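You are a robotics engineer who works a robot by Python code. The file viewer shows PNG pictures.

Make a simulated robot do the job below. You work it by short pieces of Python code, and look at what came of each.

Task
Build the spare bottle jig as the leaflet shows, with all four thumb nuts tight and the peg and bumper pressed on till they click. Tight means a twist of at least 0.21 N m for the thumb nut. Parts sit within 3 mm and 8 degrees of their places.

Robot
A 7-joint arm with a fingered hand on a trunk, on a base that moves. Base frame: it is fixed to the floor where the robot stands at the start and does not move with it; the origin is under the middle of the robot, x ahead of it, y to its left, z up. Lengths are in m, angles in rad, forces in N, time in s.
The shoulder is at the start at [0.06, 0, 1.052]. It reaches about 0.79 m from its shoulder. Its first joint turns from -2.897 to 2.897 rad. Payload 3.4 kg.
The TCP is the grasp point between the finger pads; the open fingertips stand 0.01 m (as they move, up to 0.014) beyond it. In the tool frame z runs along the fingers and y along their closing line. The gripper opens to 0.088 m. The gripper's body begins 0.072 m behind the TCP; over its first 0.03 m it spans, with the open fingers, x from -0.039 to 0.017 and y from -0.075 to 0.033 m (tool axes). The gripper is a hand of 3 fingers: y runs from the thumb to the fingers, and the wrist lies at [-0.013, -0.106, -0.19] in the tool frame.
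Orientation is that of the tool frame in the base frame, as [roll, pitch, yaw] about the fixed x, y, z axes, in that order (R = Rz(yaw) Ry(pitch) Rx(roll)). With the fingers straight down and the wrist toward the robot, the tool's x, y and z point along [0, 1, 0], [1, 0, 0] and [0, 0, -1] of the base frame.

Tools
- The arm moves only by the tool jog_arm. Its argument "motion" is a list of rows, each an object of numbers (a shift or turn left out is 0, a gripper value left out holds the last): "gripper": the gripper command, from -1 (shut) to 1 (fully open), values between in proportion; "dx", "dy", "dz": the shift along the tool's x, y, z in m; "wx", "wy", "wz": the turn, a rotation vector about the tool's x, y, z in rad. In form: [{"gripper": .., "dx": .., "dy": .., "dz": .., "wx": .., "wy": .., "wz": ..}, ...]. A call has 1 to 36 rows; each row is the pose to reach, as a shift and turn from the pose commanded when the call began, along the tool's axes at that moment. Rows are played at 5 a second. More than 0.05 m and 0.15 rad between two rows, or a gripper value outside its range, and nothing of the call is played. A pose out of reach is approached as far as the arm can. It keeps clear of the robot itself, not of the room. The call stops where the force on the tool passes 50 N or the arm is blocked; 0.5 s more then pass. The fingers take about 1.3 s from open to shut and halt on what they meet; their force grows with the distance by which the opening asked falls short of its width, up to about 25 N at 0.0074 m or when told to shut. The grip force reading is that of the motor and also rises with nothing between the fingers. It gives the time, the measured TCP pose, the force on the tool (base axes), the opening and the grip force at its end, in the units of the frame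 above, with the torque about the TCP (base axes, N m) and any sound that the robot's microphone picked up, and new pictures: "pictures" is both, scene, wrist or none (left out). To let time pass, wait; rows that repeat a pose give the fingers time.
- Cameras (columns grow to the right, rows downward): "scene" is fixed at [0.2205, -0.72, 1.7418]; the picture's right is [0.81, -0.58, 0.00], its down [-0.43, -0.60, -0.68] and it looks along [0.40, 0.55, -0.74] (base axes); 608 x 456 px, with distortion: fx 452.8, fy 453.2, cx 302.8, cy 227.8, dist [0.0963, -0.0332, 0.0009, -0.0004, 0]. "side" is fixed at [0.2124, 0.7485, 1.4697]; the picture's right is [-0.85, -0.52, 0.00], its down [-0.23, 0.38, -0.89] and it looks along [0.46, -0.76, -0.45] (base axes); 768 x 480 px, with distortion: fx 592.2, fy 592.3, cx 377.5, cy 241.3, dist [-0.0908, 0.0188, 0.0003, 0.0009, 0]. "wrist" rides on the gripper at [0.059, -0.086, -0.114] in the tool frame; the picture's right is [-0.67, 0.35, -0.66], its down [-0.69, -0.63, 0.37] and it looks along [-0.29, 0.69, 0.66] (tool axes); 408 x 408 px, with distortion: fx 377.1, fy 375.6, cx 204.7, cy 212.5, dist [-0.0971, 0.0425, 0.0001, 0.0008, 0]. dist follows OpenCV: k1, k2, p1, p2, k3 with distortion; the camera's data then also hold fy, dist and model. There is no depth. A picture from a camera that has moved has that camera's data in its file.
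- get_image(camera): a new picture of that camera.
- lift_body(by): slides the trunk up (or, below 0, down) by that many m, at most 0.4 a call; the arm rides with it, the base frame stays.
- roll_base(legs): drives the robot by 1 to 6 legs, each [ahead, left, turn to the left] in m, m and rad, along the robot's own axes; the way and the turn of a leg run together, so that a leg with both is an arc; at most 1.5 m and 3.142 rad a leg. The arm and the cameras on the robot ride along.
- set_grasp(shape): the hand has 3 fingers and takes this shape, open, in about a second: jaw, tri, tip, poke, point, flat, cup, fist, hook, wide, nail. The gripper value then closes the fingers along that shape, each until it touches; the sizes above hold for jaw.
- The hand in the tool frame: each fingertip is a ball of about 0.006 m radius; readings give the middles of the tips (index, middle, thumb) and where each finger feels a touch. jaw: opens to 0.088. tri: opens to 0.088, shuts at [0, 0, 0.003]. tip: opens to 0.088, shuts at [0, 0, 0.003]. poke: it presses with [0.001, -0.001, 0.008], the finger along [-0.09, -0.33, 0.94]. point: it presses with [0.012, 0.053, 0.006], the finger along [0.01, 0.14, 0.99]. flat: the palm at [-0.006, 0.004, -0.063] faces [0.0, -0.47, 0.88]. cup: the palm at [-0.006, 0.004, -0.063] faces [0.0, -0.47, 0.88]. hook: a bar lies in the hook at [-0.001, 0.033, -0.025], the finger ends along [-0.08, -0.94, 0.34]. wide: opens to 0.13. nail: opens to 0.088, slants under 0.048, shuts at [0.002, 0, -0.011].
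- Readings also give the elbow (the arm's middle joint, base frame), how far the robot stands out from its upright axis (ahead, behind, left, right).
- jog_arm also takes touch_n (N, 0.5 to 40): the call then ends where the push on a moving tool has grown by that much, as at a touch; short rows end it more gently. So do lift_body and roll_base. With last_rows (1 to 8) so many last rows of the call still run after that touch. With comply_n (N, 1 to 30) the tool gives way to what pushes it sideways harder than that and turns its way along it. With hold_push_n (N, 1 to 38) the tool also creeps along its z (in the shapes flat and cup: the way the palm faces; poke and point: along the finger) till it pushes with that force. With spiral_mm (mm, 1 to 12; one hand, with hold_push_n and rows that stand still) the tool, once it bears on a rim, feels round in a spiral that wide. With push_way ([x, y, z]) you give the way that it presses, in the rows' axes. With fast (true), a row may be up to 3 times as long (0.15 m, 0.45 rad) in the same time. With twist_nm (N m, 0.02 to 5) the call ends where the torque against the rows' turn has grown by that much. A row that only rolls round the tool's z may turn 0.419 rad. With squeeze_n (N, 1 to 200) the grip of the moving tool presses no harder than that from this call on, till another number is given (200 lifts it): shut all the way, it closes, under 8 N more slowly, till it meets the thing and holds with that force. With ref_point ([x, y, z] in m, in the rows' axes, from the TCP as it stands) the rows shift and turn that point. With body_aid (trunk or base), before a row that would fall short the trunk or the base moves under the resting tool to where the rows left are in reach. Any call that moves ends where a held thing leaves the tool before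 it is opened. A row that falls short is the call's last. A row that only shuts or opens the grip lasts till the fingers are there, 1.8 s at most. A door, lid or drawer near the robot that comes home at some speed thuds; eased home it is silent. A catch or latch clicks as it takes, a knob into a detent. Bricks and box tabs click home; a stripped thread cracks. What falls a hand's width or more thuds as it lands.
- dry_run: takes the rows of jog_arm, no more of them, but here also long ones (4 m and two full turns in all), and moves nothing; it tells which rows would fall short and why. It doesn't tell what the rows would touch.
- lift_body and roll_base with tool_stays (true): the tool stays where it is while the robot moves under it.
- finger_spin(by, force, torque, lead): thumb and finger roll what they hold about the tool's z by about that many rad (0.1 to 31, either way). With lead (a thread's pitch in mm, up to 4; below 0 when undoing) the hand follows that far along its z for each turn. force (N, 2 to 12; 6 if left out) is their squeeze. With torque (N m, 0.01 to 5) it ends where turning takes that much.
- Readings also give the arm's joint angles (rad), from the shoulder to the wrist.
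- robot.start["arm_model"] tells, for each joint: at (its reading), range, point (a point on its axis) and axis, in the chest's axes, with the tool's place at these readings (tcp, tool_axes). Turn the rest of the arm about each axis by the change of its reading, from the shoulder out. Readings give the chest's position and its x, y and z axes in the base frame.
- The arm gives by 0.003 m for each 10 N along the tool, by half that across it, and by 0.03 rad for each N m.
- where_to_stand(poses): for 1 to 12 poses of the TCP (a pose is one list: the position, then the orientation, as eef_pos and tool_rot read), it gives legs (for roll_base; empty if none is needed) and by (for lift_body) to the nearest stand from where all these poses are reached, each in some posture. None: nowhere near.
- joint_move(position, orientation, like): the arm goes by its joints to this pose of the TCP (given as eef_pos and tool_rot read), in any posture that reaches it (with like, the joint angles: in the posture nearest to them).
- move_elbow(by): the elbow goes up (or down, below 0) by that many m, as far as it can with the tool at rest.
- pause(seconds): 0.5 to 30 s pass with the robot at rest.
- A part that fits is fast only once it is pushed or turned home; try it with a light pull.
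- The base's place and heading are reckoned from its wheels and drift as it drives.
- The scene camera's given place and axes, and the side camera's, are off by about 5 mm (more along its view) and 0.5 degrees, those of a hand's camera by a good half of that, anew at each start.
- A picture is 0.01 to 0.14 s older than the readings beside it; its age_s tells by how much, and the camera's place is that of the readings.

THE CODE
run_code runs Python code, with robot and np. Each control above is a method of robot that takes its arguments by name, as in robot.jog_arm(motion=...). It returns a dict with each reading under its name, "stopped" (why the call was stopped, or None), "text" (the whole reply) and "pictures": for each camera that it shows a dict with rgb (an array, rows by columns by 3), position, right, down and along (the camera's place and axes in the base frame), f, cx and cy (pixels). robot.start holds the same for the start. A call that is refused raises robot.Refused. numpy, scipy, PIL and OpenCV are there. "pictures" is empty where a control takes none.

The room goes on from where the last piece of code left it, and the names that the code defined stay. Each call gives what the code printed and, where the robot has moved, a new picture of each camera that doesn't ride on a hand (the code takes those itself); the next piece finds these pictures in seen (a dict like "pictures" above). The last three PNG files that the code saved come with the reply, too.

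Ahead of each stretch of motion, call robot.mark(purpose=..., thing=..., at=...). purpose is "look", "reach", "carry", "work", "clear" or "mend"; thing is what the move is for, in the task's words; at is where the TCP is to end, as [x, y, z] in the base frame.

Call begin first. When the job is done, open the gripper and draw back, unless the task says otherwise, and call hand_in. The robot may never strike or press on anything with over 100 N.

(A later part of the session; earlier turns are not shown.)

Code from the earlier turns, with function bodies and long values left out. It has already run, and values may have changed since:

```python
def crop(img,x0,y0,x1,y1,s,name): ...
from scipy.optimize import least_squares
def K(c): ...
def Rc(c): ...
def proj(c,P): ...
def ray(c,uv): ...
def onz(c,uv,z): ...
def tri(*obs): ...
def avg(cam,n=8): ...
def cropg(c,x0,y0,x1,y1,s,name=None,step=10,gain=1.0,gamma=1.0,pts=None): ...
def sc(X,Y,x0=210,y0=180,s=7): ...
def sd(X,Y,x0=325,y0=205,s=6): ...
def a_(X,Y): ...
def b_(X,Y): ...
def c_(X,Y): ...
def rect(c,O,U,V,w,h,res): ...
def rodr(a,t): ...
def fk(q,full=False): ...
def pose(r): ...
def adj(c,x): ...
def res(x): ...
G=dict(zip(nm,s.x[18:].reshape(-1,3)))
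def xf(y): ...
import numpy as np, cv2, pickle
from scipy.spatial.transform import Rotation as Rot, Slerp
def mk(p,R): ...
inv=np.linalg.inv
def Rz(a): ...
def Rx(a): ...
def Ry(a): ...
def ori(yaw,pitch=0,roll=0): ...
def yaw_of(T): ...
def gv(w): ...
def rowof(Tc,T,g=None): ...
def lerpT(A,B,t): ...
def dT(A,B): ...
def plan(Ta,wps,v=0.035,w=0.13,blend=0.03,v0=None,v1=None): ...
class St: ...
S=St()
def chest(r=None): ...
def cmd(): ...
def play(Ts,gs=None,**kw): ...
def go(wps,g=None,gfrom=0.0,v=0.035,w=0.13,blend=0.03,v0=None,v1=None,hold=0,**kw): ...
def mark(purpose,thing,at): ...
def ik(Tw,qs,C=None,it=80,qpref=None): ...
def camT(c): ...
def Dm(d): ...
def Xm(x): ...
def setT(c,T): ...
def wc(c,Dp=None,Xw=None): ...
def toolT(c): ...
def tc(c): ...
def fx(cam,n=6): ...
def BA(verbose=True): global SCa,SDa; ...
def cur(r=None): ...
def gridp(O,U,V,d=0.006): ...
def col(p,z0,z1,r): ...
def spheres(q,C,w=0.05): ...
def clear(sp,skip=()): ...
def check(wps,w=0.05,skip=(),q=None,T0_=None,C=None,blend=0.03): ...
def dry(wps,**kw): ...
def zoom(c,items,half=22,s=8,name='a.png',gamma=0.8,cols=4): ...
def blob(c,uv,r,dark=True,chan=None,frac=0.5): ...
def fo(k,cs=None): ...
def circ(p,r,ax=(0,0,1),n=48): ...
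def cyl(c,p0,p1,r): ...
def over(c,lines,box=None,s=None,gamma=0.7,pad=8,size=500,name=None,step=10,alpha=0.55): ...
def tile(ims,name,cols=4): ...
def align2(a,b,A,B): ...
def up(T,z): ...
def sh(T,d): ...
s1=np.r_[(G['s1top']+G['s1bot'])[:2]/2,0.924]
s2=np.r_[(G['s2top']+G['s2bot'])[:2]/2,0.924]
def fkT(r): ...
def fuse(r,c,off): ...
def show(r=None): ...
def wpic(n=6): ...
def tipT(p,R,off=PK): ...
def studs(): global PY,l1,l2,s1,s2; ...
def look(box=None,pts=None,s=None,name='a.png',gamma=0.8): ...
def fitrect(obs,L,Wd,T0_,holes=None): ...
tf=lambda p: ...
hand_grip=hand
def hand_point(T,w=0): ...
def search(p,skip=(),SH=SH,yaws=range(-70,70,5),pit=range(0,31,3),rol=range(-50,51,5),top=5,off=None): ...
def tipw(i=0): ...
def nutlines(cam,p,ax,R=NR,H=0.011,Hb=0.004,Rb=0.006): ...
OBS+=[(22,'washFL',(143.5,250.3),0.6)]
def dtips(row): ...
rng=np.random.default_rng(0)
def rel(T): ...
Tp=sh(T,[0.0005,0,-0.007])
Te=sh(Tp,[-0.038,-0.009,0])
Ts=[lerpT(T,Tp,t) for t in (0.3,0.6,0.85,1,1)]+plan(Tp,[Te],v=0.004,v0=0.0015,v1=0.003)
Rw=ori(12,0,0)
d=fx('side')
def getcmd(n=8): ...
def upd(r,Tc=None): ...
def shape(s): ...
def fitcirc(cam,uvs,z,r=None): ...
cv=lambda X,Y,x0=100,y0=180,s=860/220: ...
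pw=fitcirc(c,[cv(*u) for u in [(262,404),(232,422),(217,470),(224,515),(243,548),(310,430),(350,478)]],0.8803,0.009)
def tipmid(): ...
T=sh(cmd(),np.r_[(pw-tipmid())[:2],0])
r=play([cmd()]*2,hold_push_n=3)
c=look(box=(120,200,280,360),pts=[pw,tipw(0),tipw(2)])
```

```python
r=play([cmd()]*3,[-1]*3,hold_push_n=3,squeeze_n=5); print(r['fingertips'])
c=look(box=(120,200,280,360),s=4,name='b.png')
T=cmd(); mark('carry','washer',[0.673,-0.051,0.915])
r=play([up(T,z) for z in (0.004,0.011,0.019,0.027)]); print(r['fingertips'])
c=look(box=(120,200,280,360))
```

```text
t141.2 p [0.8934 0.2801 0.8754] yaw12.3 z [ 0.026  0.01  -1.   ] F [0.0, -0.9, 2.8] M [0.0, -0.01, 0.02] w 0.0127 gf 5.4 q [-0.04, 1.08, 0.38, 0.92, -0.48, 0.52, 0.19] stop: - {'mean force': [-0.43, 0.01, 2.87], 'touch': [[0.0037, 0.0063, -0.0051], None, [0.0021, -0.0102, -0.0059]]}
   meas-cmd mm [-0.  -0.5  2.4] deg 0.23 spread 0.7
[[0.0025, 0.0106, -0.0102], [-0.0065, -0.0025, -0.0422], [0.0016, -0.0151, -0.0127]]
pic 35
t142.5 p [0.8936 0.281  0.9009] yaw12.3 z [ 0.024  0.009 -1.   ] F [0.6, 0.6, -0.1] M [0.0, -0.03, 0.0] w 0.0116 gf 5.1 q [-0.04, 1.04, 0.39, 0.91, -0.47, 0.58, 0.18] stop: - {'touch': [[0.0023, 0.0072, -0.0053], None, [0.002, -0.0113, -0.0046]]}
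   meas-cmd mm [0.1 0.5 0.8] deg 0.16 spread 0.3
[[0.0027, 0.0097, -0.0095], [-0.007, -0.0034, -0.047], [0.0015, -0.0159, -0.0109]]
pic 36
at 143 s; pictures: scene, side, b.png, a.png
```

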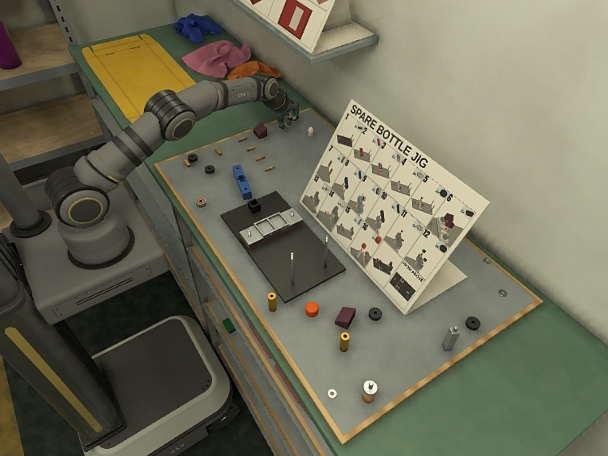

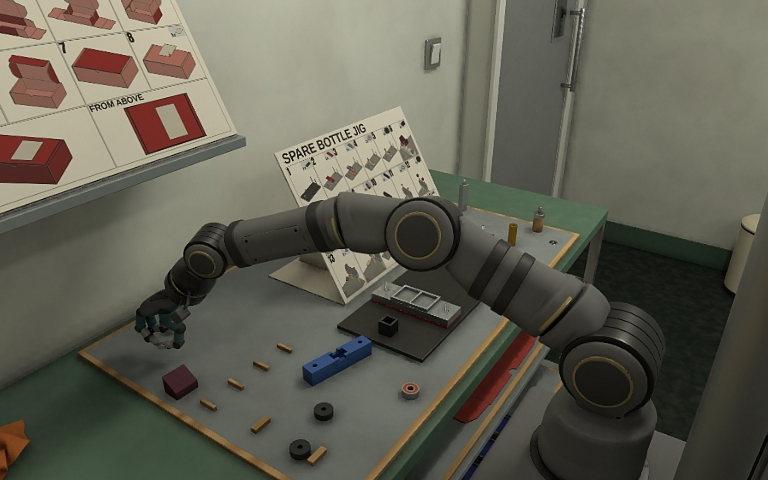

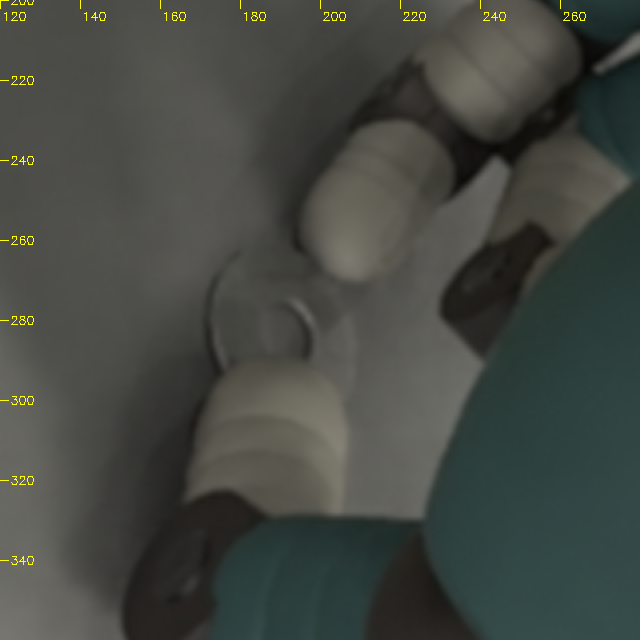

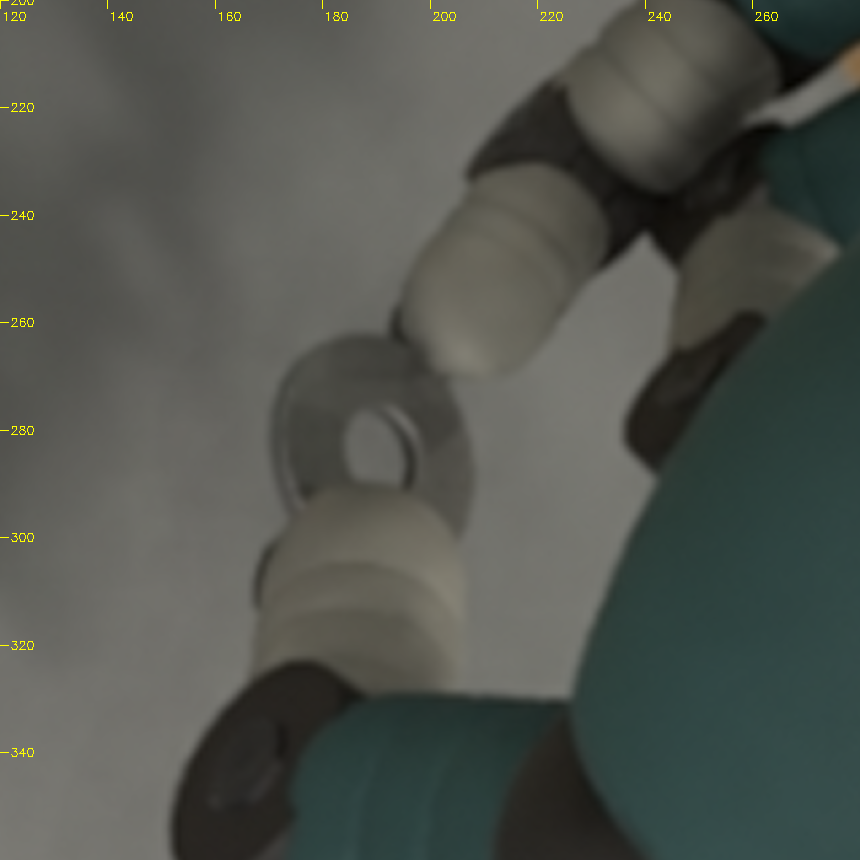

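```python
def intool(c,uv,z):
    return onz(tc(c['id']),uv,z)
def holdcirc(c,uvs,r,x0,fixz=None,w_tilt=1.0):
    "fit a circle of radius r (tool frame) to outline pixels"
    cam=tc(c['id']); D=ray(cam,uvs); o=cam['position']
    def f(x):
        n=np.array([x[3],x[4],1.]); n/=np.linalg.norm(n); t=((x[:3]-o)@n)/(D@n); P=o+D*t[:,None]
        return np.r_[(np.linalg.norm(P-x[:3],axis=1)-r)/0.00015,(x[2]-x0[2])/0.0005,x[3:5]/0.1*w_tilt]
    s=least_squares(f,np.r_[x0,0,0],x_scale=0.001); print('res',f(s.x).round(1)); return s.x
cv=lambda X,Y,x0=120,y0=200,s=860/160:(x0+X/s,y0+Y/s)
print(intool(c,cv(381,447),-0.0058))
x=holdcirc(c,[cv(*u) for u in [(365,334),(315,350),(287,390),(281,440),(297,490),(440,378),(466,430),(474,480),(462,535)]],0.009,[0.002,-0.002,-0.0058]); print(x)
WT=intool(c,cv(381,447),-0.0058)
Rs=ori(-80,1,0); Th=tipT(s2+[0,0,0.005],Rs,WT)
wps=[mk([0.85,0.25,0.95],ori(2,1)),mk([0.69,0.03,0.96],ori(-68,1)),up(Th,0.02),Th]; check(wps,0.012)
go(wps,blend=0.05,v0=0.01,v1=0.004,hold=1)
c=look(box=(120,200,280,360),pts=[s2]); d=fx('side'); e=fx('scene'); T=cur(); pwash=T[:3,:3]@WT+T[:3,3]; print(pwash,s2)
tile([over(cc,[circ(pwash,0.009),circ(pwash,0.0035)]+cyl(cc,s2,s2-[0,0,0.017],0.003),size=450,pad=6,alpha=0.4) for cc in (c,d,e)],'b.png')
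```

```text
[ 0.0025 -0.002  -0.0058]
res [-0.9 -1.   0.5  1.2 -1.4  0.7 -0.  -0.3 -0.6  0.5  0.1 -0.3]
[ 0.0021 -0.0022 -0.0056  0.0139 -0.0325]
rows 17 ikerr 0.0000 q [-0.16  0.42 -0.42  1.85 -0.68  0.73  1.63] [(0.019, 's2', 'thumb', 16), (0.023, 'prop', 'finger', 14), (0.045, 'peg', 'finger', 0), (0.047, 'table', 'finger', 0)]
t147.1 p [ 0.6718 -0.0535  0.9241] yaw-79.8 z [ 0.002 -0.019 -1.   ] F [0.5, 0.0, 0.1] M [0.01, 0.02, 0.0] w 0.0116 gf 4.9 q [-0.18, 0.44, -0.44, 1.84, -0.66, 0.72, 1.61] stop: - {'touch': [[0.0034, 0.0073, -0.0054], None, [0.0022, -0.011, -0.005]]}
   meas-cmd mm [0.3 0.1 0.9] deg 0.19 spread 0.5
pic 37
[ 0.6739 -0.051   0.9299] [ 0.6735 -0.0508  0.924 ]
at 147 s; pictures: scene, side, a.png, b.png
```

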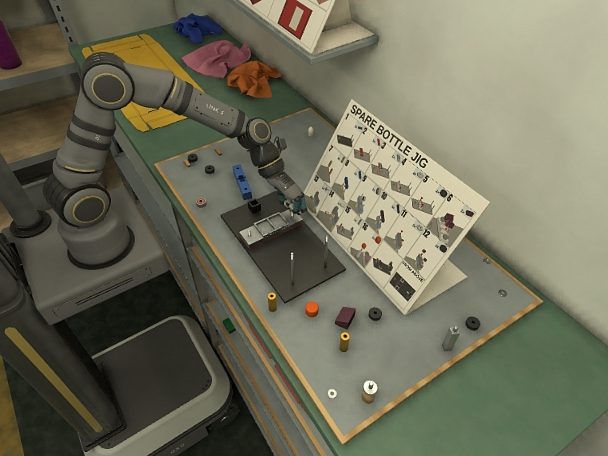

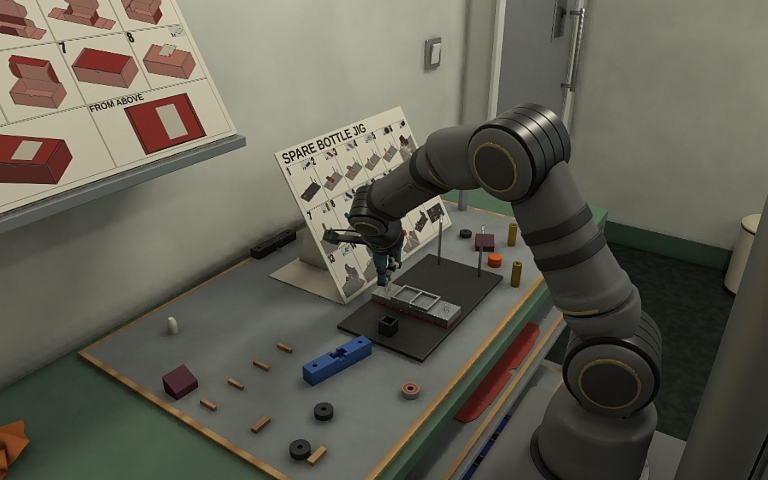

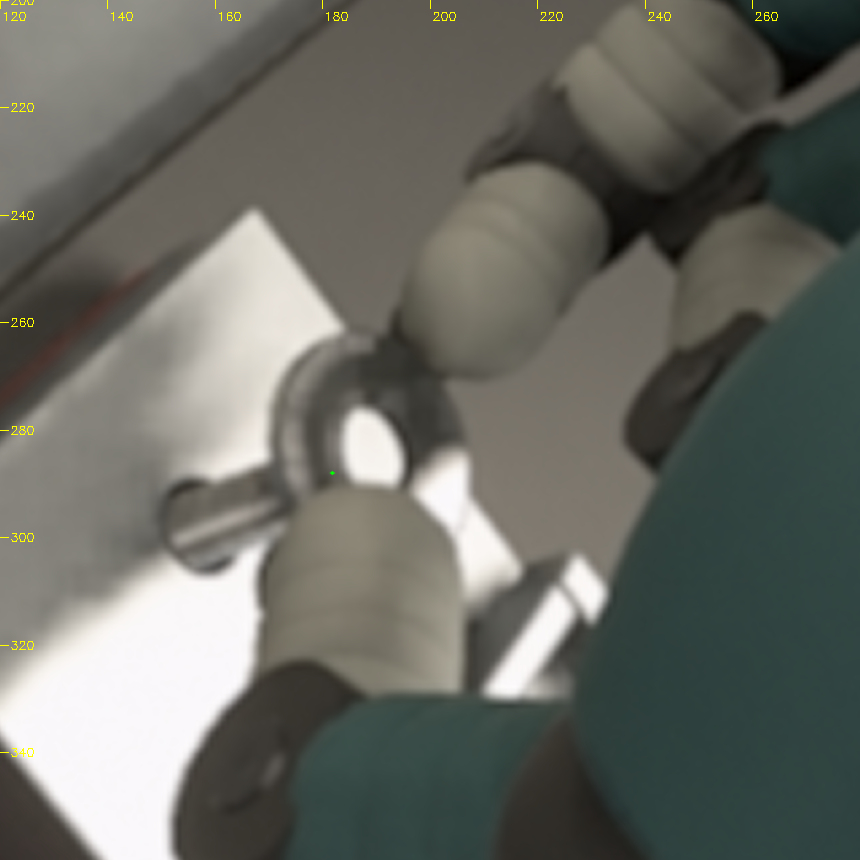

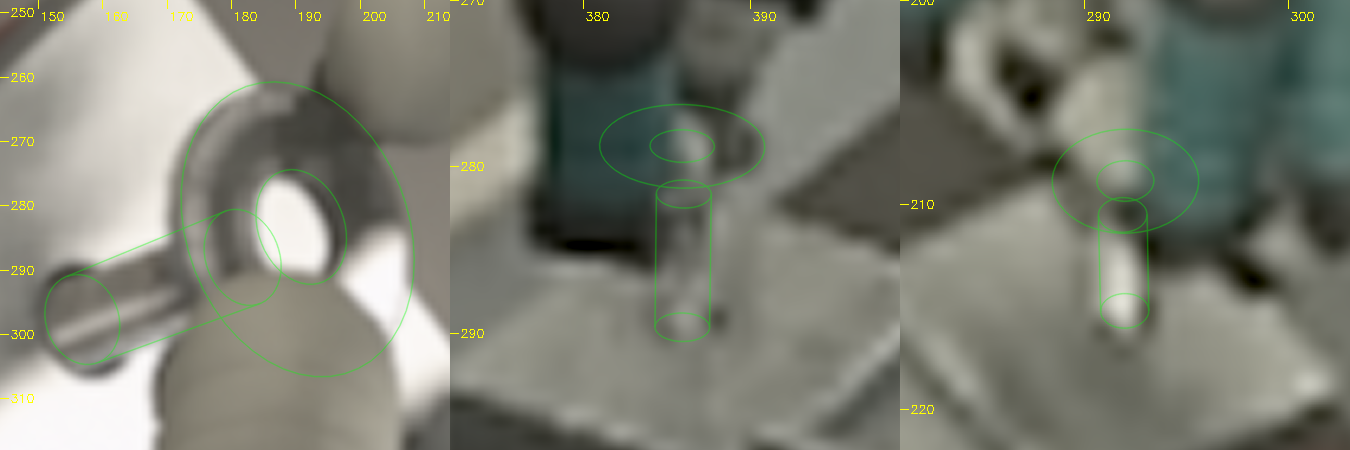

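```python
T=sh(cmd(),np.r_[(s2-pwash)[:2],0])
r=play([up(T,-z) for z in (0.001,0.0025,0.004,0.0055,0.007,0.009,0.012,0.015,0.0175,0.019,0.0205)],touch_n=2)
T=cur(); print(T[:3,:3]@WT+T[:3,3])
c=look(box=(120,200,280,360),pts=[s2])
```

```text
t151.0 p [ 0.6711 -0.053   0.903 ] yaw-79.8 z [ 0.001 -0.019 -1.   ] F [-0.2, 0.2, 0.6] M [-0.01, 0.02, 0.02] w 0.0112 gf 3.4 q [-0.18, 0.48, -0.45, 1.86, -0.67, 0.67, 1.66] stop: stopped in row 11: the force on the tool changed by as much as was asked; the commanded po {'touch': [[0.0023, 0.0074, -0.0048], None, [0.0028, -0.0109, -0.0055]]}
   meas-cmd mm [ 0.   0.6 -0.3] deg 0.26 spread 0.6
[ 0.6731 -0.0505  0.9088]
pic 38
at 151 s; pictures: scene, side, a.png
```

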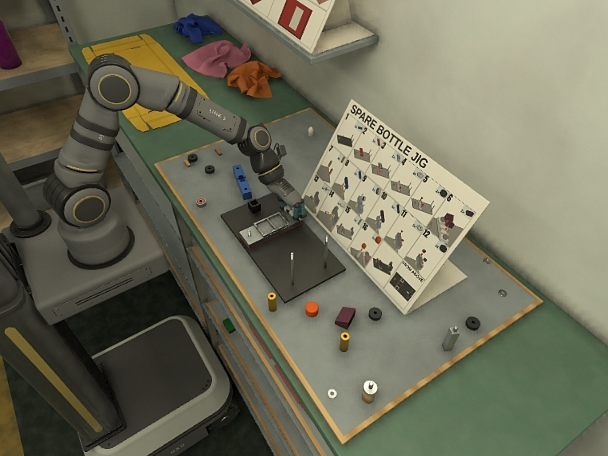

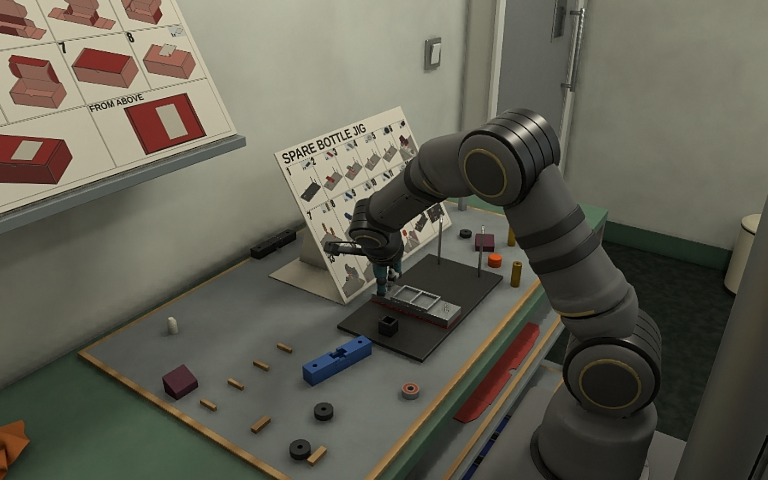

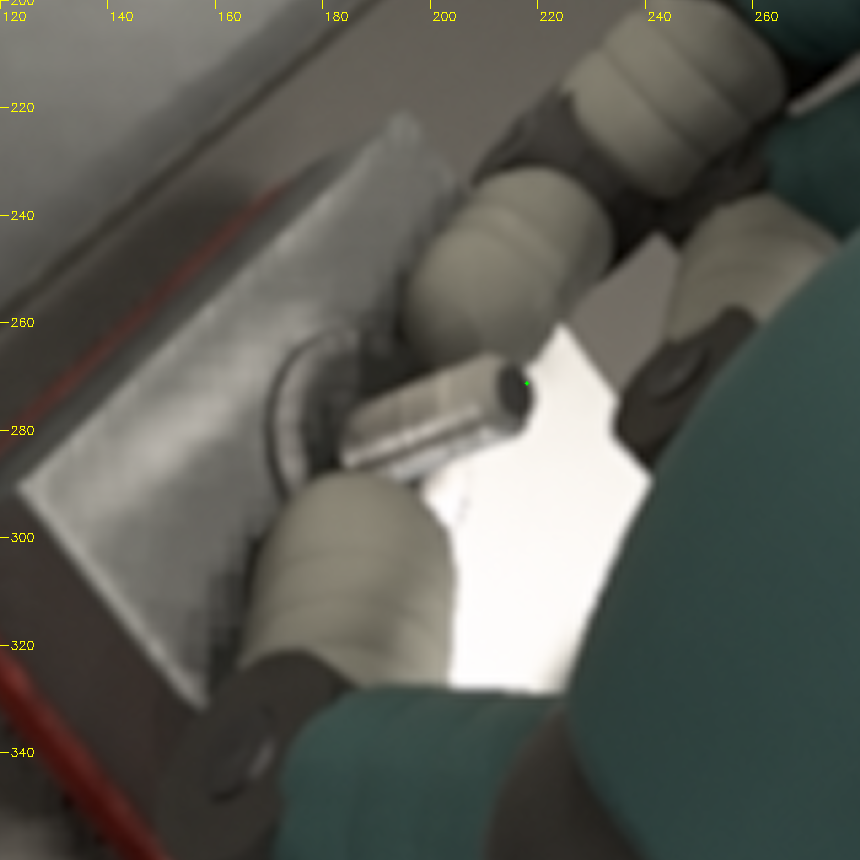

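```python
T=cmd(); mark('clear','washer',up(T,0.05))
play([up(T,0.001),up(T,0.002)],[gv(0.028)]*2)
pw=np.r_[G['washNR'][:2],0.8803]; print(G['washNR']); Rw=ori(-70,1.2,0); NM=np.array([0.0008,-0.0002,-0.005])
Th=tipT(pw+[0,0,0.012],Rw,NM)
wps=[up(T,0.05),mk([0.52,-0.11,0.975],ori(-76,1)),mk([0.465,-0.30,0.965],Rw),up(Th,0.03),Th]; check(wps,0.028,blend=0.06)
mark('reach','washer',up(Th,-0.012))
go(wps,blend=0.06,v1=0.004,hold=1); print(S.r['fingertips'])
c=look(box=(100,180,300,400),pts=[pw,tipw(0),tipw(2)]); e=fx('scene'); d=fx('side')
cropg(e,235,195,310,255,9,'b.png',step=20);
```

```text
t152.6 p [ 0.6722 -0.0524  0.9045] yaw-79.8 z [ 0.003 -0.018 -1.   ] F [-0.1, 0.0, -0.1] M [0.01, 0.01, 0.01] w 0.0277 gf 0.1 q [-0.18, 0.48, -0.44, 1.85, -0.67, 0.68, 1.66] stop: - {}
   meas-cmd mm [ 1.1  1.2 -0.8] deg 0.25 spread 0.7
[ 0.4785 -0.4596  0.8794]
rows 19 ikerr 0.0000 q [ 1.04  1.03 -0.33  0.96  0.48  0.54 -0.27] [(0.017, 'spindle', 'finger', 17), (0.019, 's2', 'thumb', 0), (0.024, 'prop', 'knuckle', 0), (0.025, 'table', 'finger', 18)]
t157.7 p [ 0.4791 -0.4609  0.8879] yaw-69.9 z [ 0.01  -0.017 -1.   ] F [0.7, 0.2, 1.0] M [0.03, 0.01, 0.02] w 0.0277 gf 0.0 q [1.05, 1.02, -0.29, 0.96, 0.43, 0.54, -0.24] stop: - {}
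   meas-cmd mm [ 1.2 -0.7  0.6] deg 0.26 spread 0.4
[[0.0012, 0.0202, -0.0101], [-0.0076, -0.003, -0.0398], [0.0012, -0.0211, -0.011]]
pic 39
at 158 s; pictures: scene, side, a.png, b.png
```

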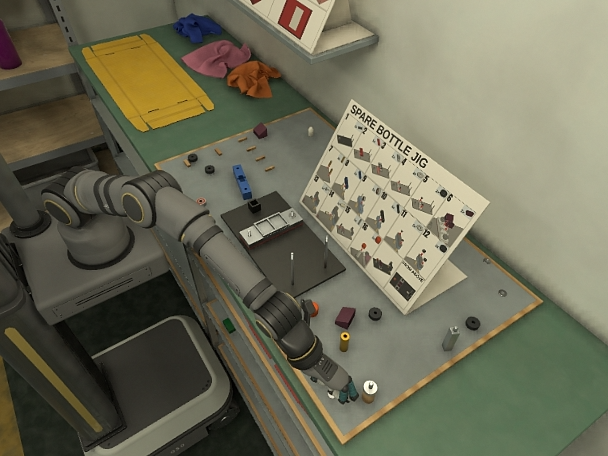

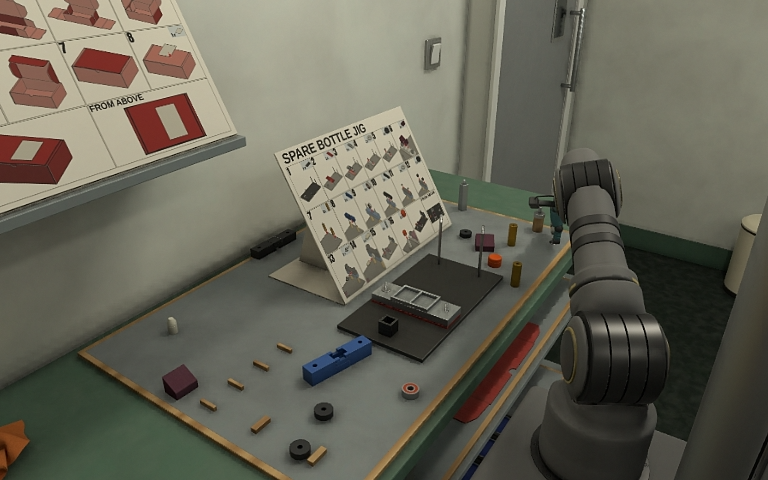

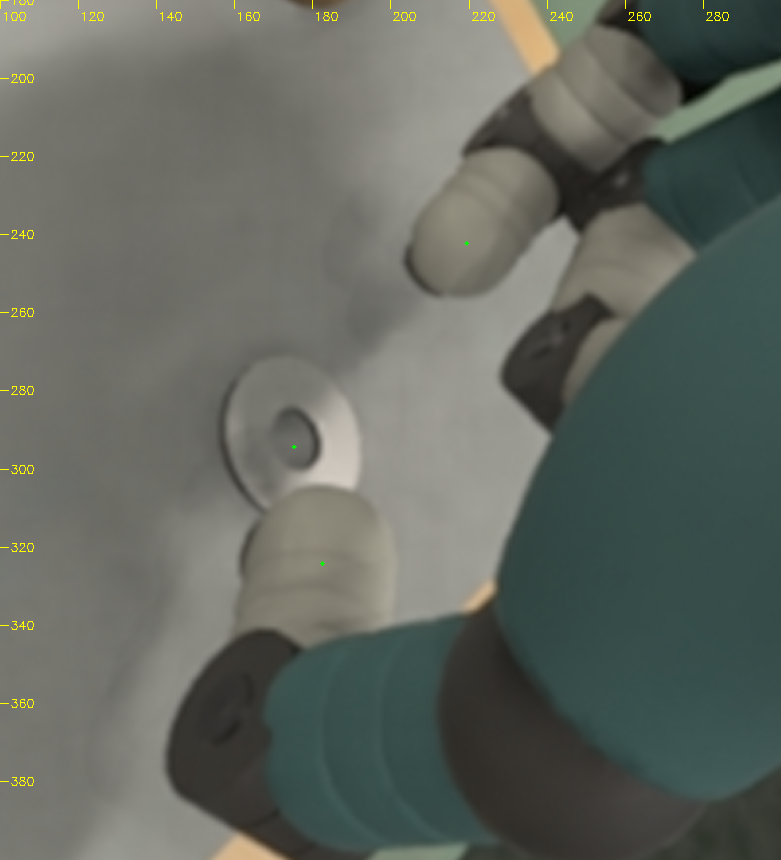

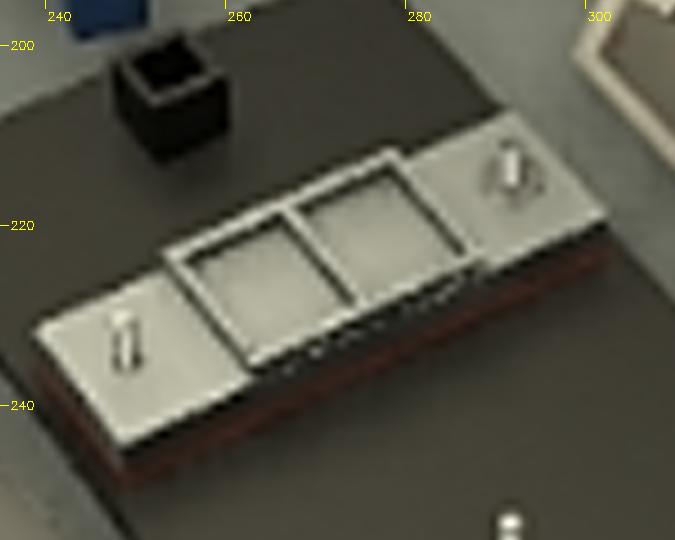

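```python
OBS+=[(39,'washNR',(175.3,292.2),0.6)]
def pick_washer(pw):
    T=sh(cmd(),np.r_[(pw-tipmid())[:2],0]); h=cur()[2,3]-0.8748
    zs=[z for z in (0.003,0.006,0.009,0.012,0.015,0.018) if z<h-0.002]+list(np.arange(h-0.002,h+0.006,0.0014))
    r=play([up(T,-z) for z in zs],touch_n=2.5)
    mark('work','washer',cur())
    r=play([cmd()]*5,[None,None,-1,-1,-1],hold_push_n=3,squeeze_n=5); print(r['fingertips'])
pick_washer(onz(c,(175.3,292.2),0.8803))
T=cmd(); mark('carry','washer',[0.55,-0.045,0.905])
r=play([up(T,z) for z in (0.004,0.011,0.019,0.027)]); print(r['fingertips'])
c=look(box=(120,200,280,360))
cropg(S.pics[39],60,0,300,200,4.5,'b.png',step=20);
```

```text
t159.7 p [ 0.4774 -0.4617  0.8743] yaw-69.9 z [ 0.01  -0.017 -1.   ] F [1.1, 1.3, 1.8] M [0.01, 0.01, 0.01] w 0.0278 gf 0.1 q [1.06, 1.04, -0.28, 0.96, 0.43, 0.51, -0.26] stop: stopped in row 8: the force on the tool changed by as much as was asked; the commanded pos {'touch': [[0.0035, 0.017, -0.0039], None, None]}
   meas-cmd mm [ 0.2 -1.1 -1. ] deg 0.21 spread 0.7
t161.6 p [ 0.4771 -0.462   0.8749] yaw-69.9 z [ 0.011 -0.018 -1.   ] F [0.2, -2.3, 4.3] M [-0.03, -0.01, -0.02] w 0.0115 gf 5.0 q [1.06, 1.04, -0.28, 0.96, 0.44, 0.51, -0.26] stop: - {'mean force': [-0.07, -0.6, 2.64], 'touch': [[0.0033, 0.0063, -0.0046], None, [0.0028, -0.0114, -0.0058]]}
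   meas-cmd mm [-0.1 -1.6  1.1] deg 0.22 spread 0.5
[[0.0017, 0.0111, -0.0094], [-0.0067, -0.0025, -0.0418], [0.0015, -0.0149, -0.0111]]
t162.9 p [ 0.4764 -0.4617  0.9   ] yaw-69.8 z [ 0.009 -0.016 -1.   ] F [-0.6, 0.0, 0.7] M [0.01, -0.01, -0.01] w 0.011 gf 3.3 q [1.06, 1.0, -0.29, 0.95, 0.42, 0.56, -0.24] stop: - {'touch': [[0.0018, 0.0071, -0.0048], None, [0.0046, -0.011, -0.0046]]}
   meas-cmd mm [-0.8 -1.3 -0.9] deg 0.29 spread 0.8
[[0.0027, 0.0098, -0.0112], [-0.0066, -0.0025, -0.0468], [0.0015, -0.0149, -0.0111]]
pic 40
at 163 s; pictures: scene, side, a.png, b.png
```

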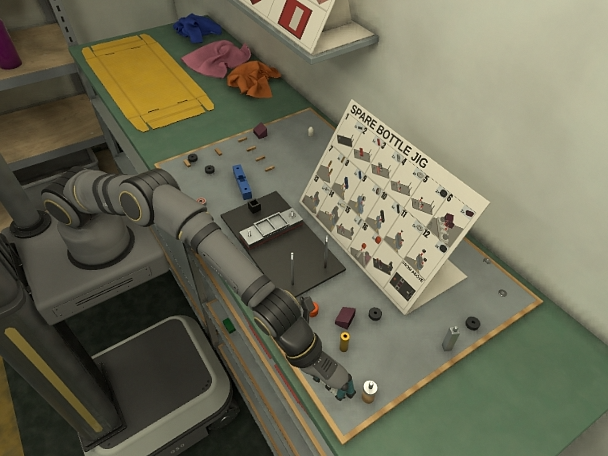

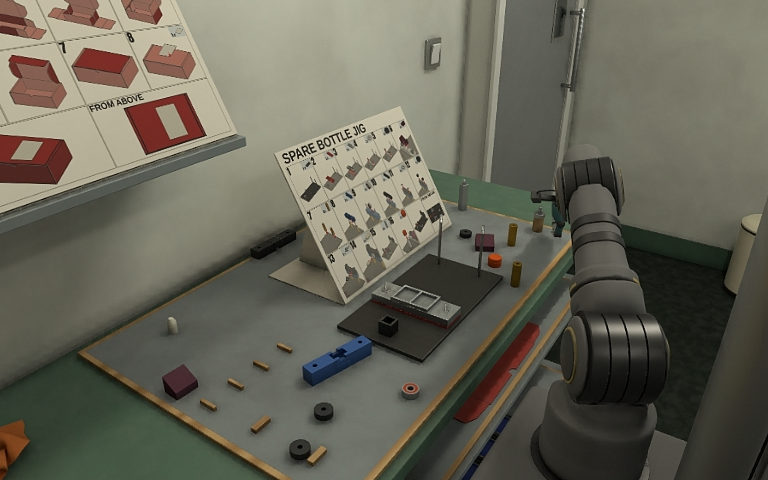

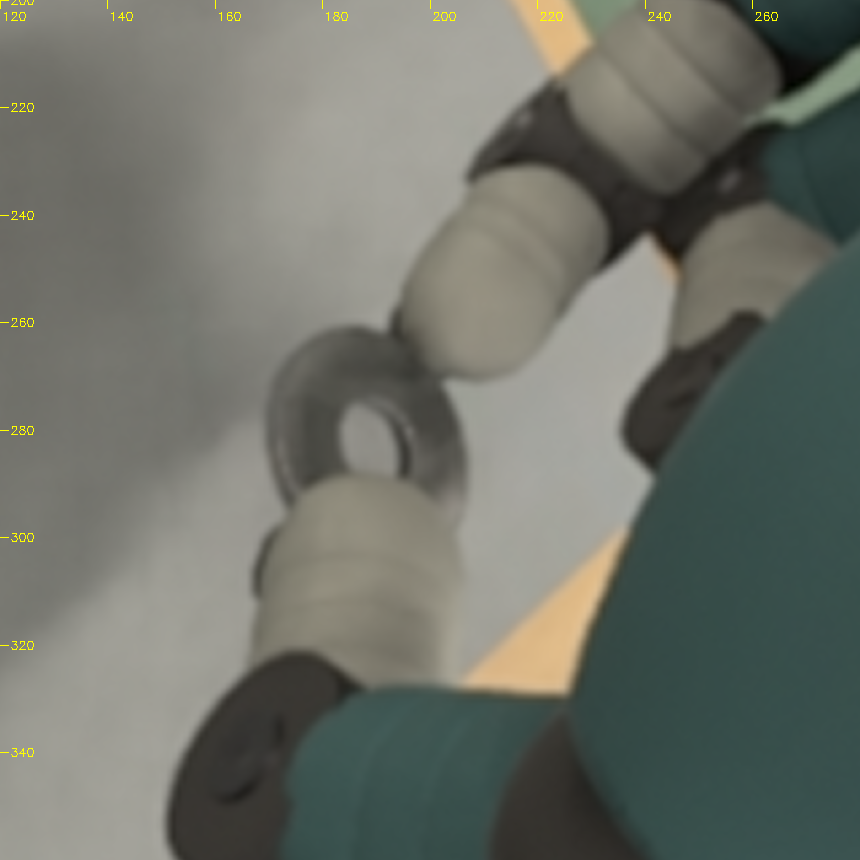

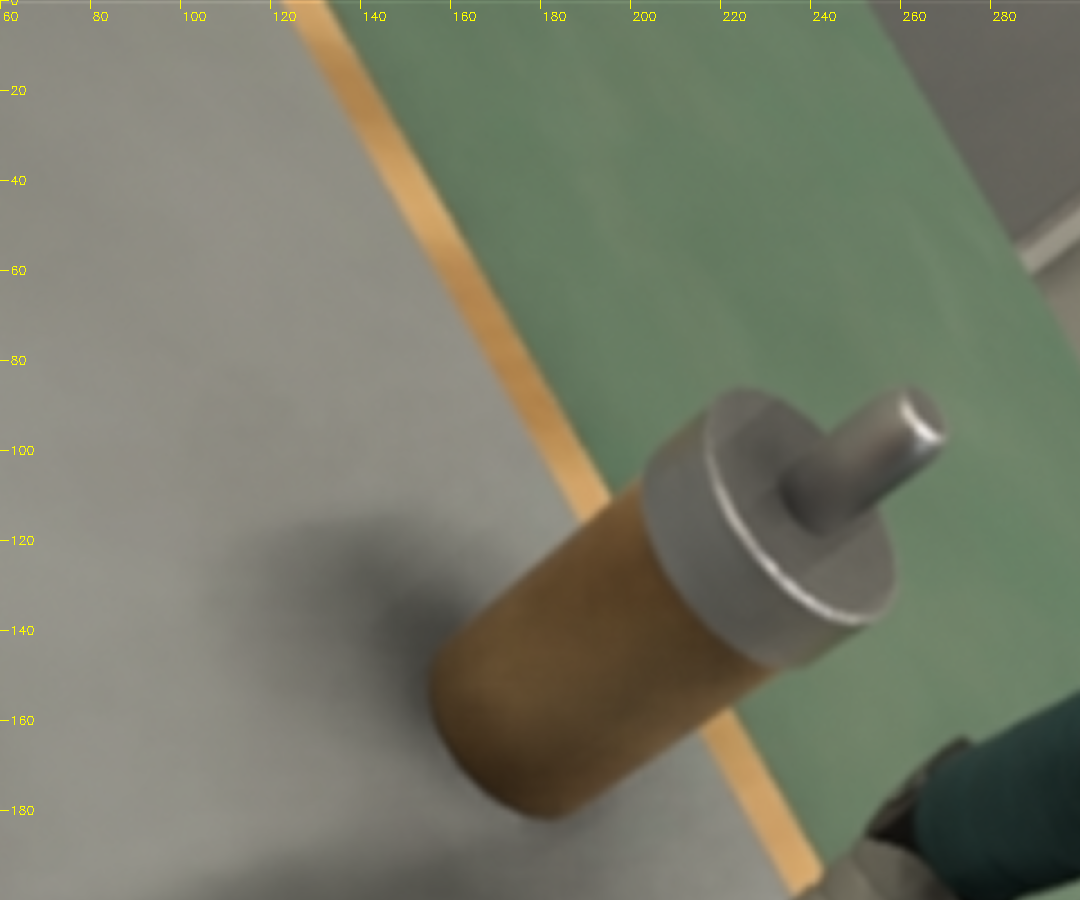

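```python
OBS+=[(39,'spindletop',(60+925/4.5,416/4.5),0.8)]
WT=intool(c,cv(375,440),-0.0058); print(WT)
Rs=ori(-82,1,0); Th=tipT(s1+[0,0,0.005],Rs,WT)
wps=[mk([0.468,-0.42,0.955],ori(-71,1)),mk([0.465,-0.18,0.965],ori(-77,1)),up(Th,0.03),Th]; check(wps,0.012,blend=0.05)
go(wps,blend=0.05,v0=0.01,v1=0.004,hold=1)
c=wc(wpic()); d=fx('side'); e=fx('scene'); T=cur(); pwash=T[:3,:3]@WT+T[:3,3]; print(pwash,s1)
tile([over(cc,[circ(pwash,0.009),circ(pwash,0.0035)]+cyl(cc,s1,s1-[0,0,0.017],0.003),size=sz,pad=6,alpha=0.4) for cc,sz in ((c,700),(d,400))],'b.png')
```

```text
[ 0.0031 -0.0019 -0.0058]
rows 16 ikerr 0.0000 q [-0.44  0.02 -0.72  2.36 -0.99  0.7   1.88] [(0.019, 's1', 'thumb', 15), (0.026, 'spindle', 'finger', 0), (0.05, 'table', 'finger', 0), (0.053, 'sp1', 'finger', 8)]
t165.9 p [ 0.4842 -0.1541  0.9604] yaw-77.9 z [ 0.005 -0.019 -1.   ] F [-0.9, -0.1, -0.1] M [0.0, 0.0, 0.01] w 0.0001 gf 0.0 q [-0.22, -0.15, -0.93, 2.33, -1.03, 0.55, 1.39] stop: stopped in row 13: the held thing left the tool; the commanded pose is now the measured on {}
   meas-cmd mm [ 0.4 -0.5 -0.1] deg 0.24 spread 1.1
pic 41
[ 0.4869 -0.1515  0.9662] [ 0.5497 -0.045   0.924 ]
at 166 s; pictures: scene, side, b.png
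```

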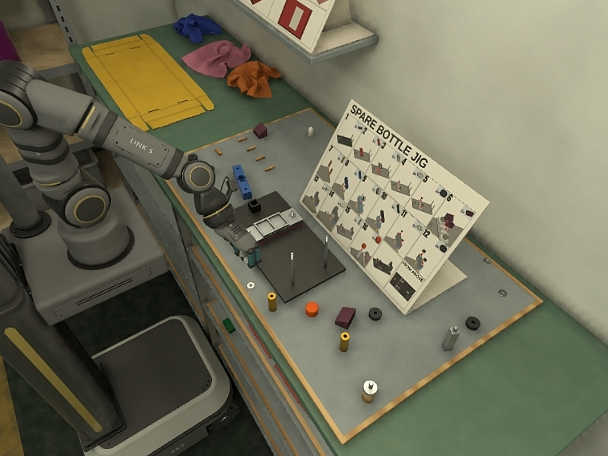

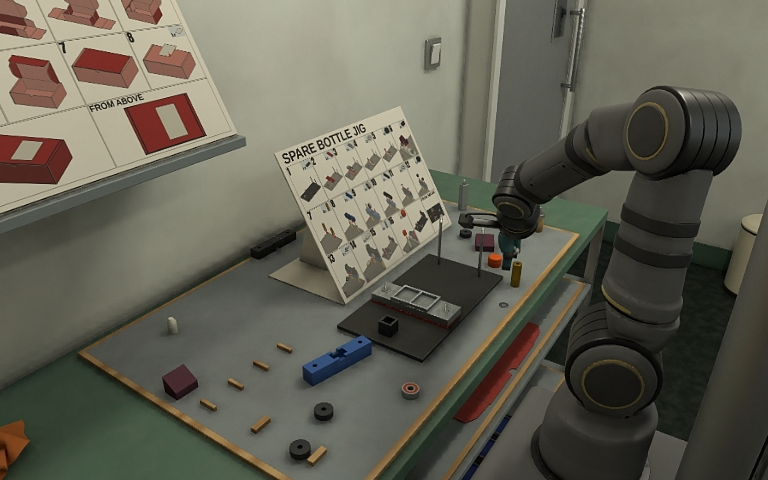

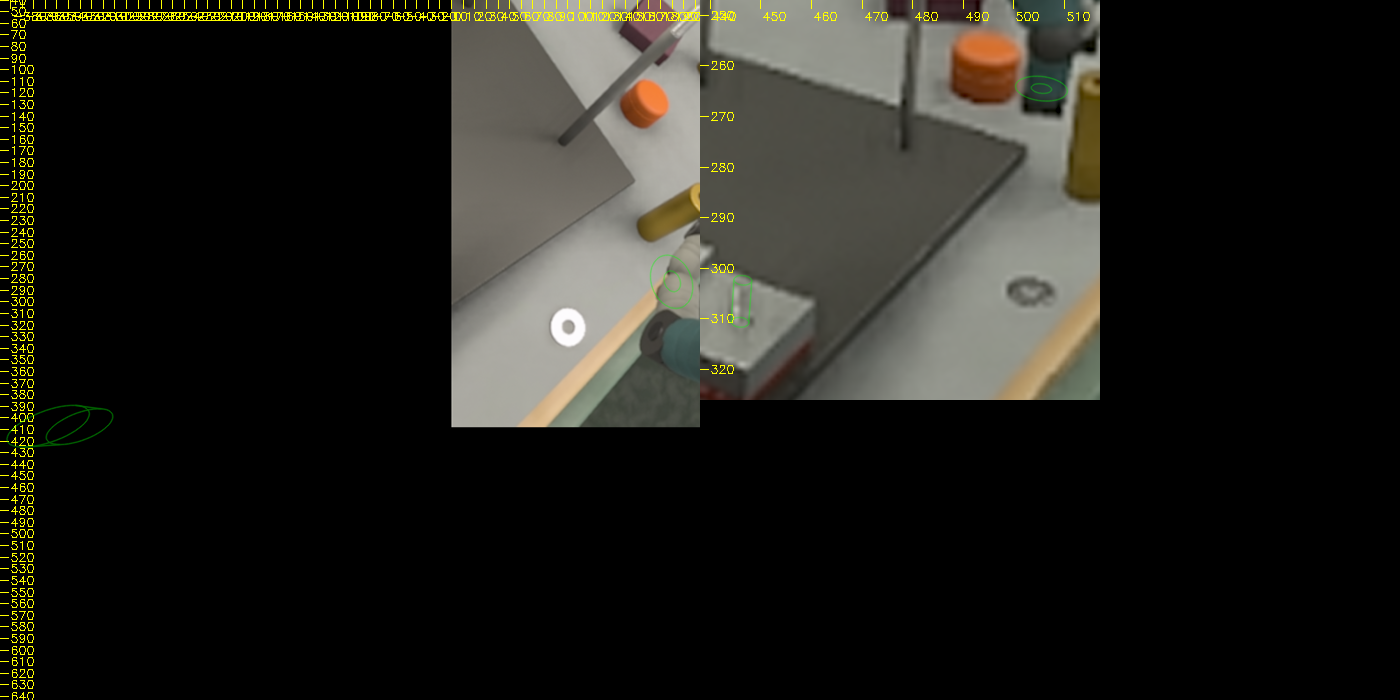

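```python
hw=blob(c,(100.5,323),22,dark=False); print(hw)
pw=onz(c,hw[0],0.8803); print(pw,onz(d,(503.3,304.7),0.8803))
OBS+=[(41,'l1bot',(96,164.5),0.8),(41,'c_nr',(158,196.3),0.8)]
Rw=ori(-78,1.4,0); Th=tipT(pw+[0,0,0.012],Rw,NM); check([Th],0.028)
mark('mend','washer',up(Th,-0.012))
go([up(Th,0.02),Th],g=gv(0.028),v=0.02,v1=0.004,hold=1); print(S.r['fingertips'])
c=look(box=(120,220,280,380),pts=[pw,tipw(0),tipw(2)])
```

```text
(array([100.1195, 321.5164]), array([28.9936, 32.4475]))
[ 0.4826 -0.1568  0.8803] [ 0.4831 -0.1554  0.8803]
rows 5 ikerr 0.0000 q [-0.23  0.23 -1.01  2.39 -1.23  0.18  1.77] [(0.025, 'sp1', 'finger', 4), (0.025, 'table', 'finger', 4), (0.057, 'l1', 'finger', 0), (0.059, 's1', 'cam', 4)]
t167.8 p [ 0.4819 -0.1568  0.8876] yaw-77.8 z [ 0.005 -0.02  -1.   ] F [0.3, 0.1, -0.4] M [0.01, 0.0, 0.02] w 0.0269 gf 0.1 q [-0.21, 0.22, -1.0, 2.39, -1.2, 0.18, 1.74] stop: - {}
   meas-cmd mm [0.  0.4 0.3] deg 0.33 spread 0.4
[[0.0012, 0.0203, -0.0116], [-0.0069, -0.0029, -0.0399], [0.0021, -0.0196, -0.0111]]
pic 42
at 168 s; pictures: scene, side, a.png
```

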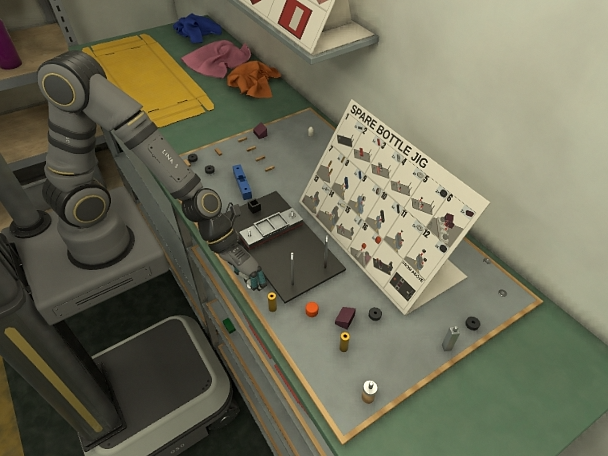

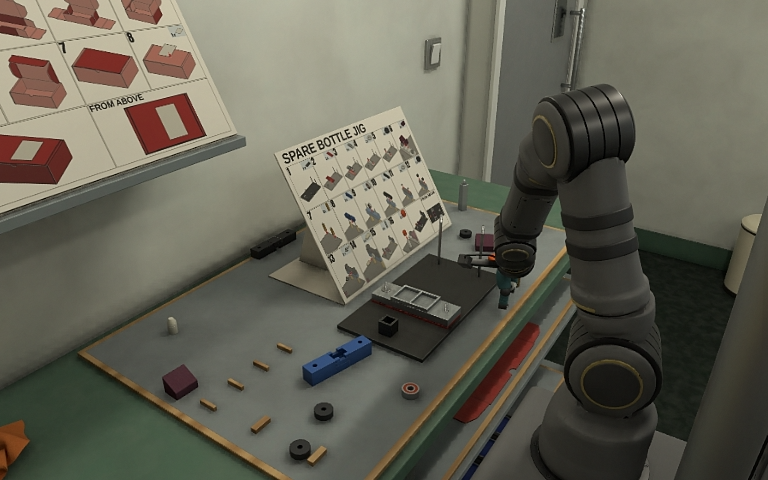

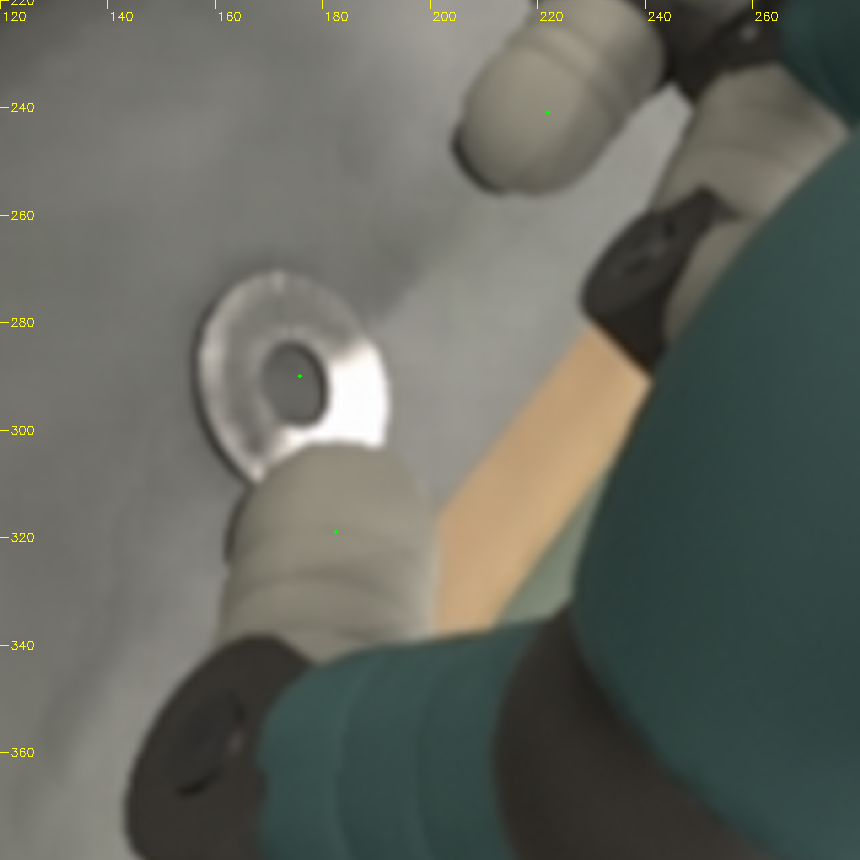

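```python
def pick_washer(pw):
    Tn=cur(); T=sh(cmd(),np.r_[(pw-(Tn[:3,:3]@[0.0004,-0.0015,-0.005]+Tn[:3,3]))[:2],0]); h=cur()[2,3]-0.8748
    zs=[z for z in (0.003,0.006,0.009,0.012,0.015,0.018) if z<h-0.002]+list(np.arange(h-0.002,h+0.006,0.0014))
    r=play([up(T,-z) for z in zs],touch_n=3)
    mark('work','washer',cur())
    r=play([cmd()]*6,[None,None,None,-1,-1,-1],hold_push_n=4,squeeze_n=5); print(r['fingertips'])
pick_washer(onz(c,(175,291.5),0.8803))
T=cmd(); mark('carry','washer',[0.55,-0.045,0.905])
r=play([up(T,z) for z in (0.004,0.009,0.015,0.021)]); print(r['fingertips'])
c=look(box=(120,200,280,360))
```

```text
t169.9 p [ 0.4828 -0.1581  0.875 ] yaw-77.7 z [ 0.005 -0.02  -1.   ] F [-0.3, 0.2, 1.9] M [-0.01, -0.02, -0.01] w 0.0281 gf 0.0 q [-0.26, 0.34, -1.06, 2.38, -1.24, 0.08, 1.85] stop: stopped in row 8: the force on the tool changed by as much as was asked; the commanded pos {'touch': [[0.0038, 0.0173, -0.0041], None, None]}
   meas-cmd mm [ 0.3 -0.1  0.3] deg 0.38 spread 0.7
t171.8 p [ 0.4822 -0.1589  0.8745] yaw-77.9 z [ 0.006 -0.021 -1.   ] F [0.1, -0.4, 4.4] M [0.02, -0.01, -0.02] w 0.014 gf 5.1 q [-0.27, 0.35, -1.06, 2.38, -1.25, 0.08, 1.86] stop: - {'mean force': [-0.1, 0.04, 4.11], 'touch': [[0.0047, 0.0065, -0.0044], None, [0.0008, -0.0143, -0.0052]]}
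   meas-cmd mm [-1.5 -0.6  2.3] deg 0.22 spread 0.4
[[0.0017, 0.0096, -0.0114], [-0.0069, -0.0029, -0.0399], [0.0017, -0.0154, -0.0125]]
t173.0 p [ 0.4822 -0.1576  0.8936] yaw-77.7 z [ 0.004 -0.02  -1.   ] F [-0.2, -0.2, 0.1] M [0.0, 0.01, -0.04] w 0.0104 gf 4.9 q [-0.19, 0.19, -0.98, 2.38, -1.17, 0.21, 1.69] stop: - {'touch': [[-0.0016, 0.0065, -0.0051], None, [-0.001, -0.0102, -0.0052]]}
   meas-cmd mm [-1.3  0.6  0.2] deg 0.35 spread 0.4
[[0.0034, 0.0098, -0.0097], [-0.0073, -0.0032, -0.0472], [0.0024, -0.0156, -0.0106]]
pic 43
at 173 s; pictures: scene, side, a.png
```

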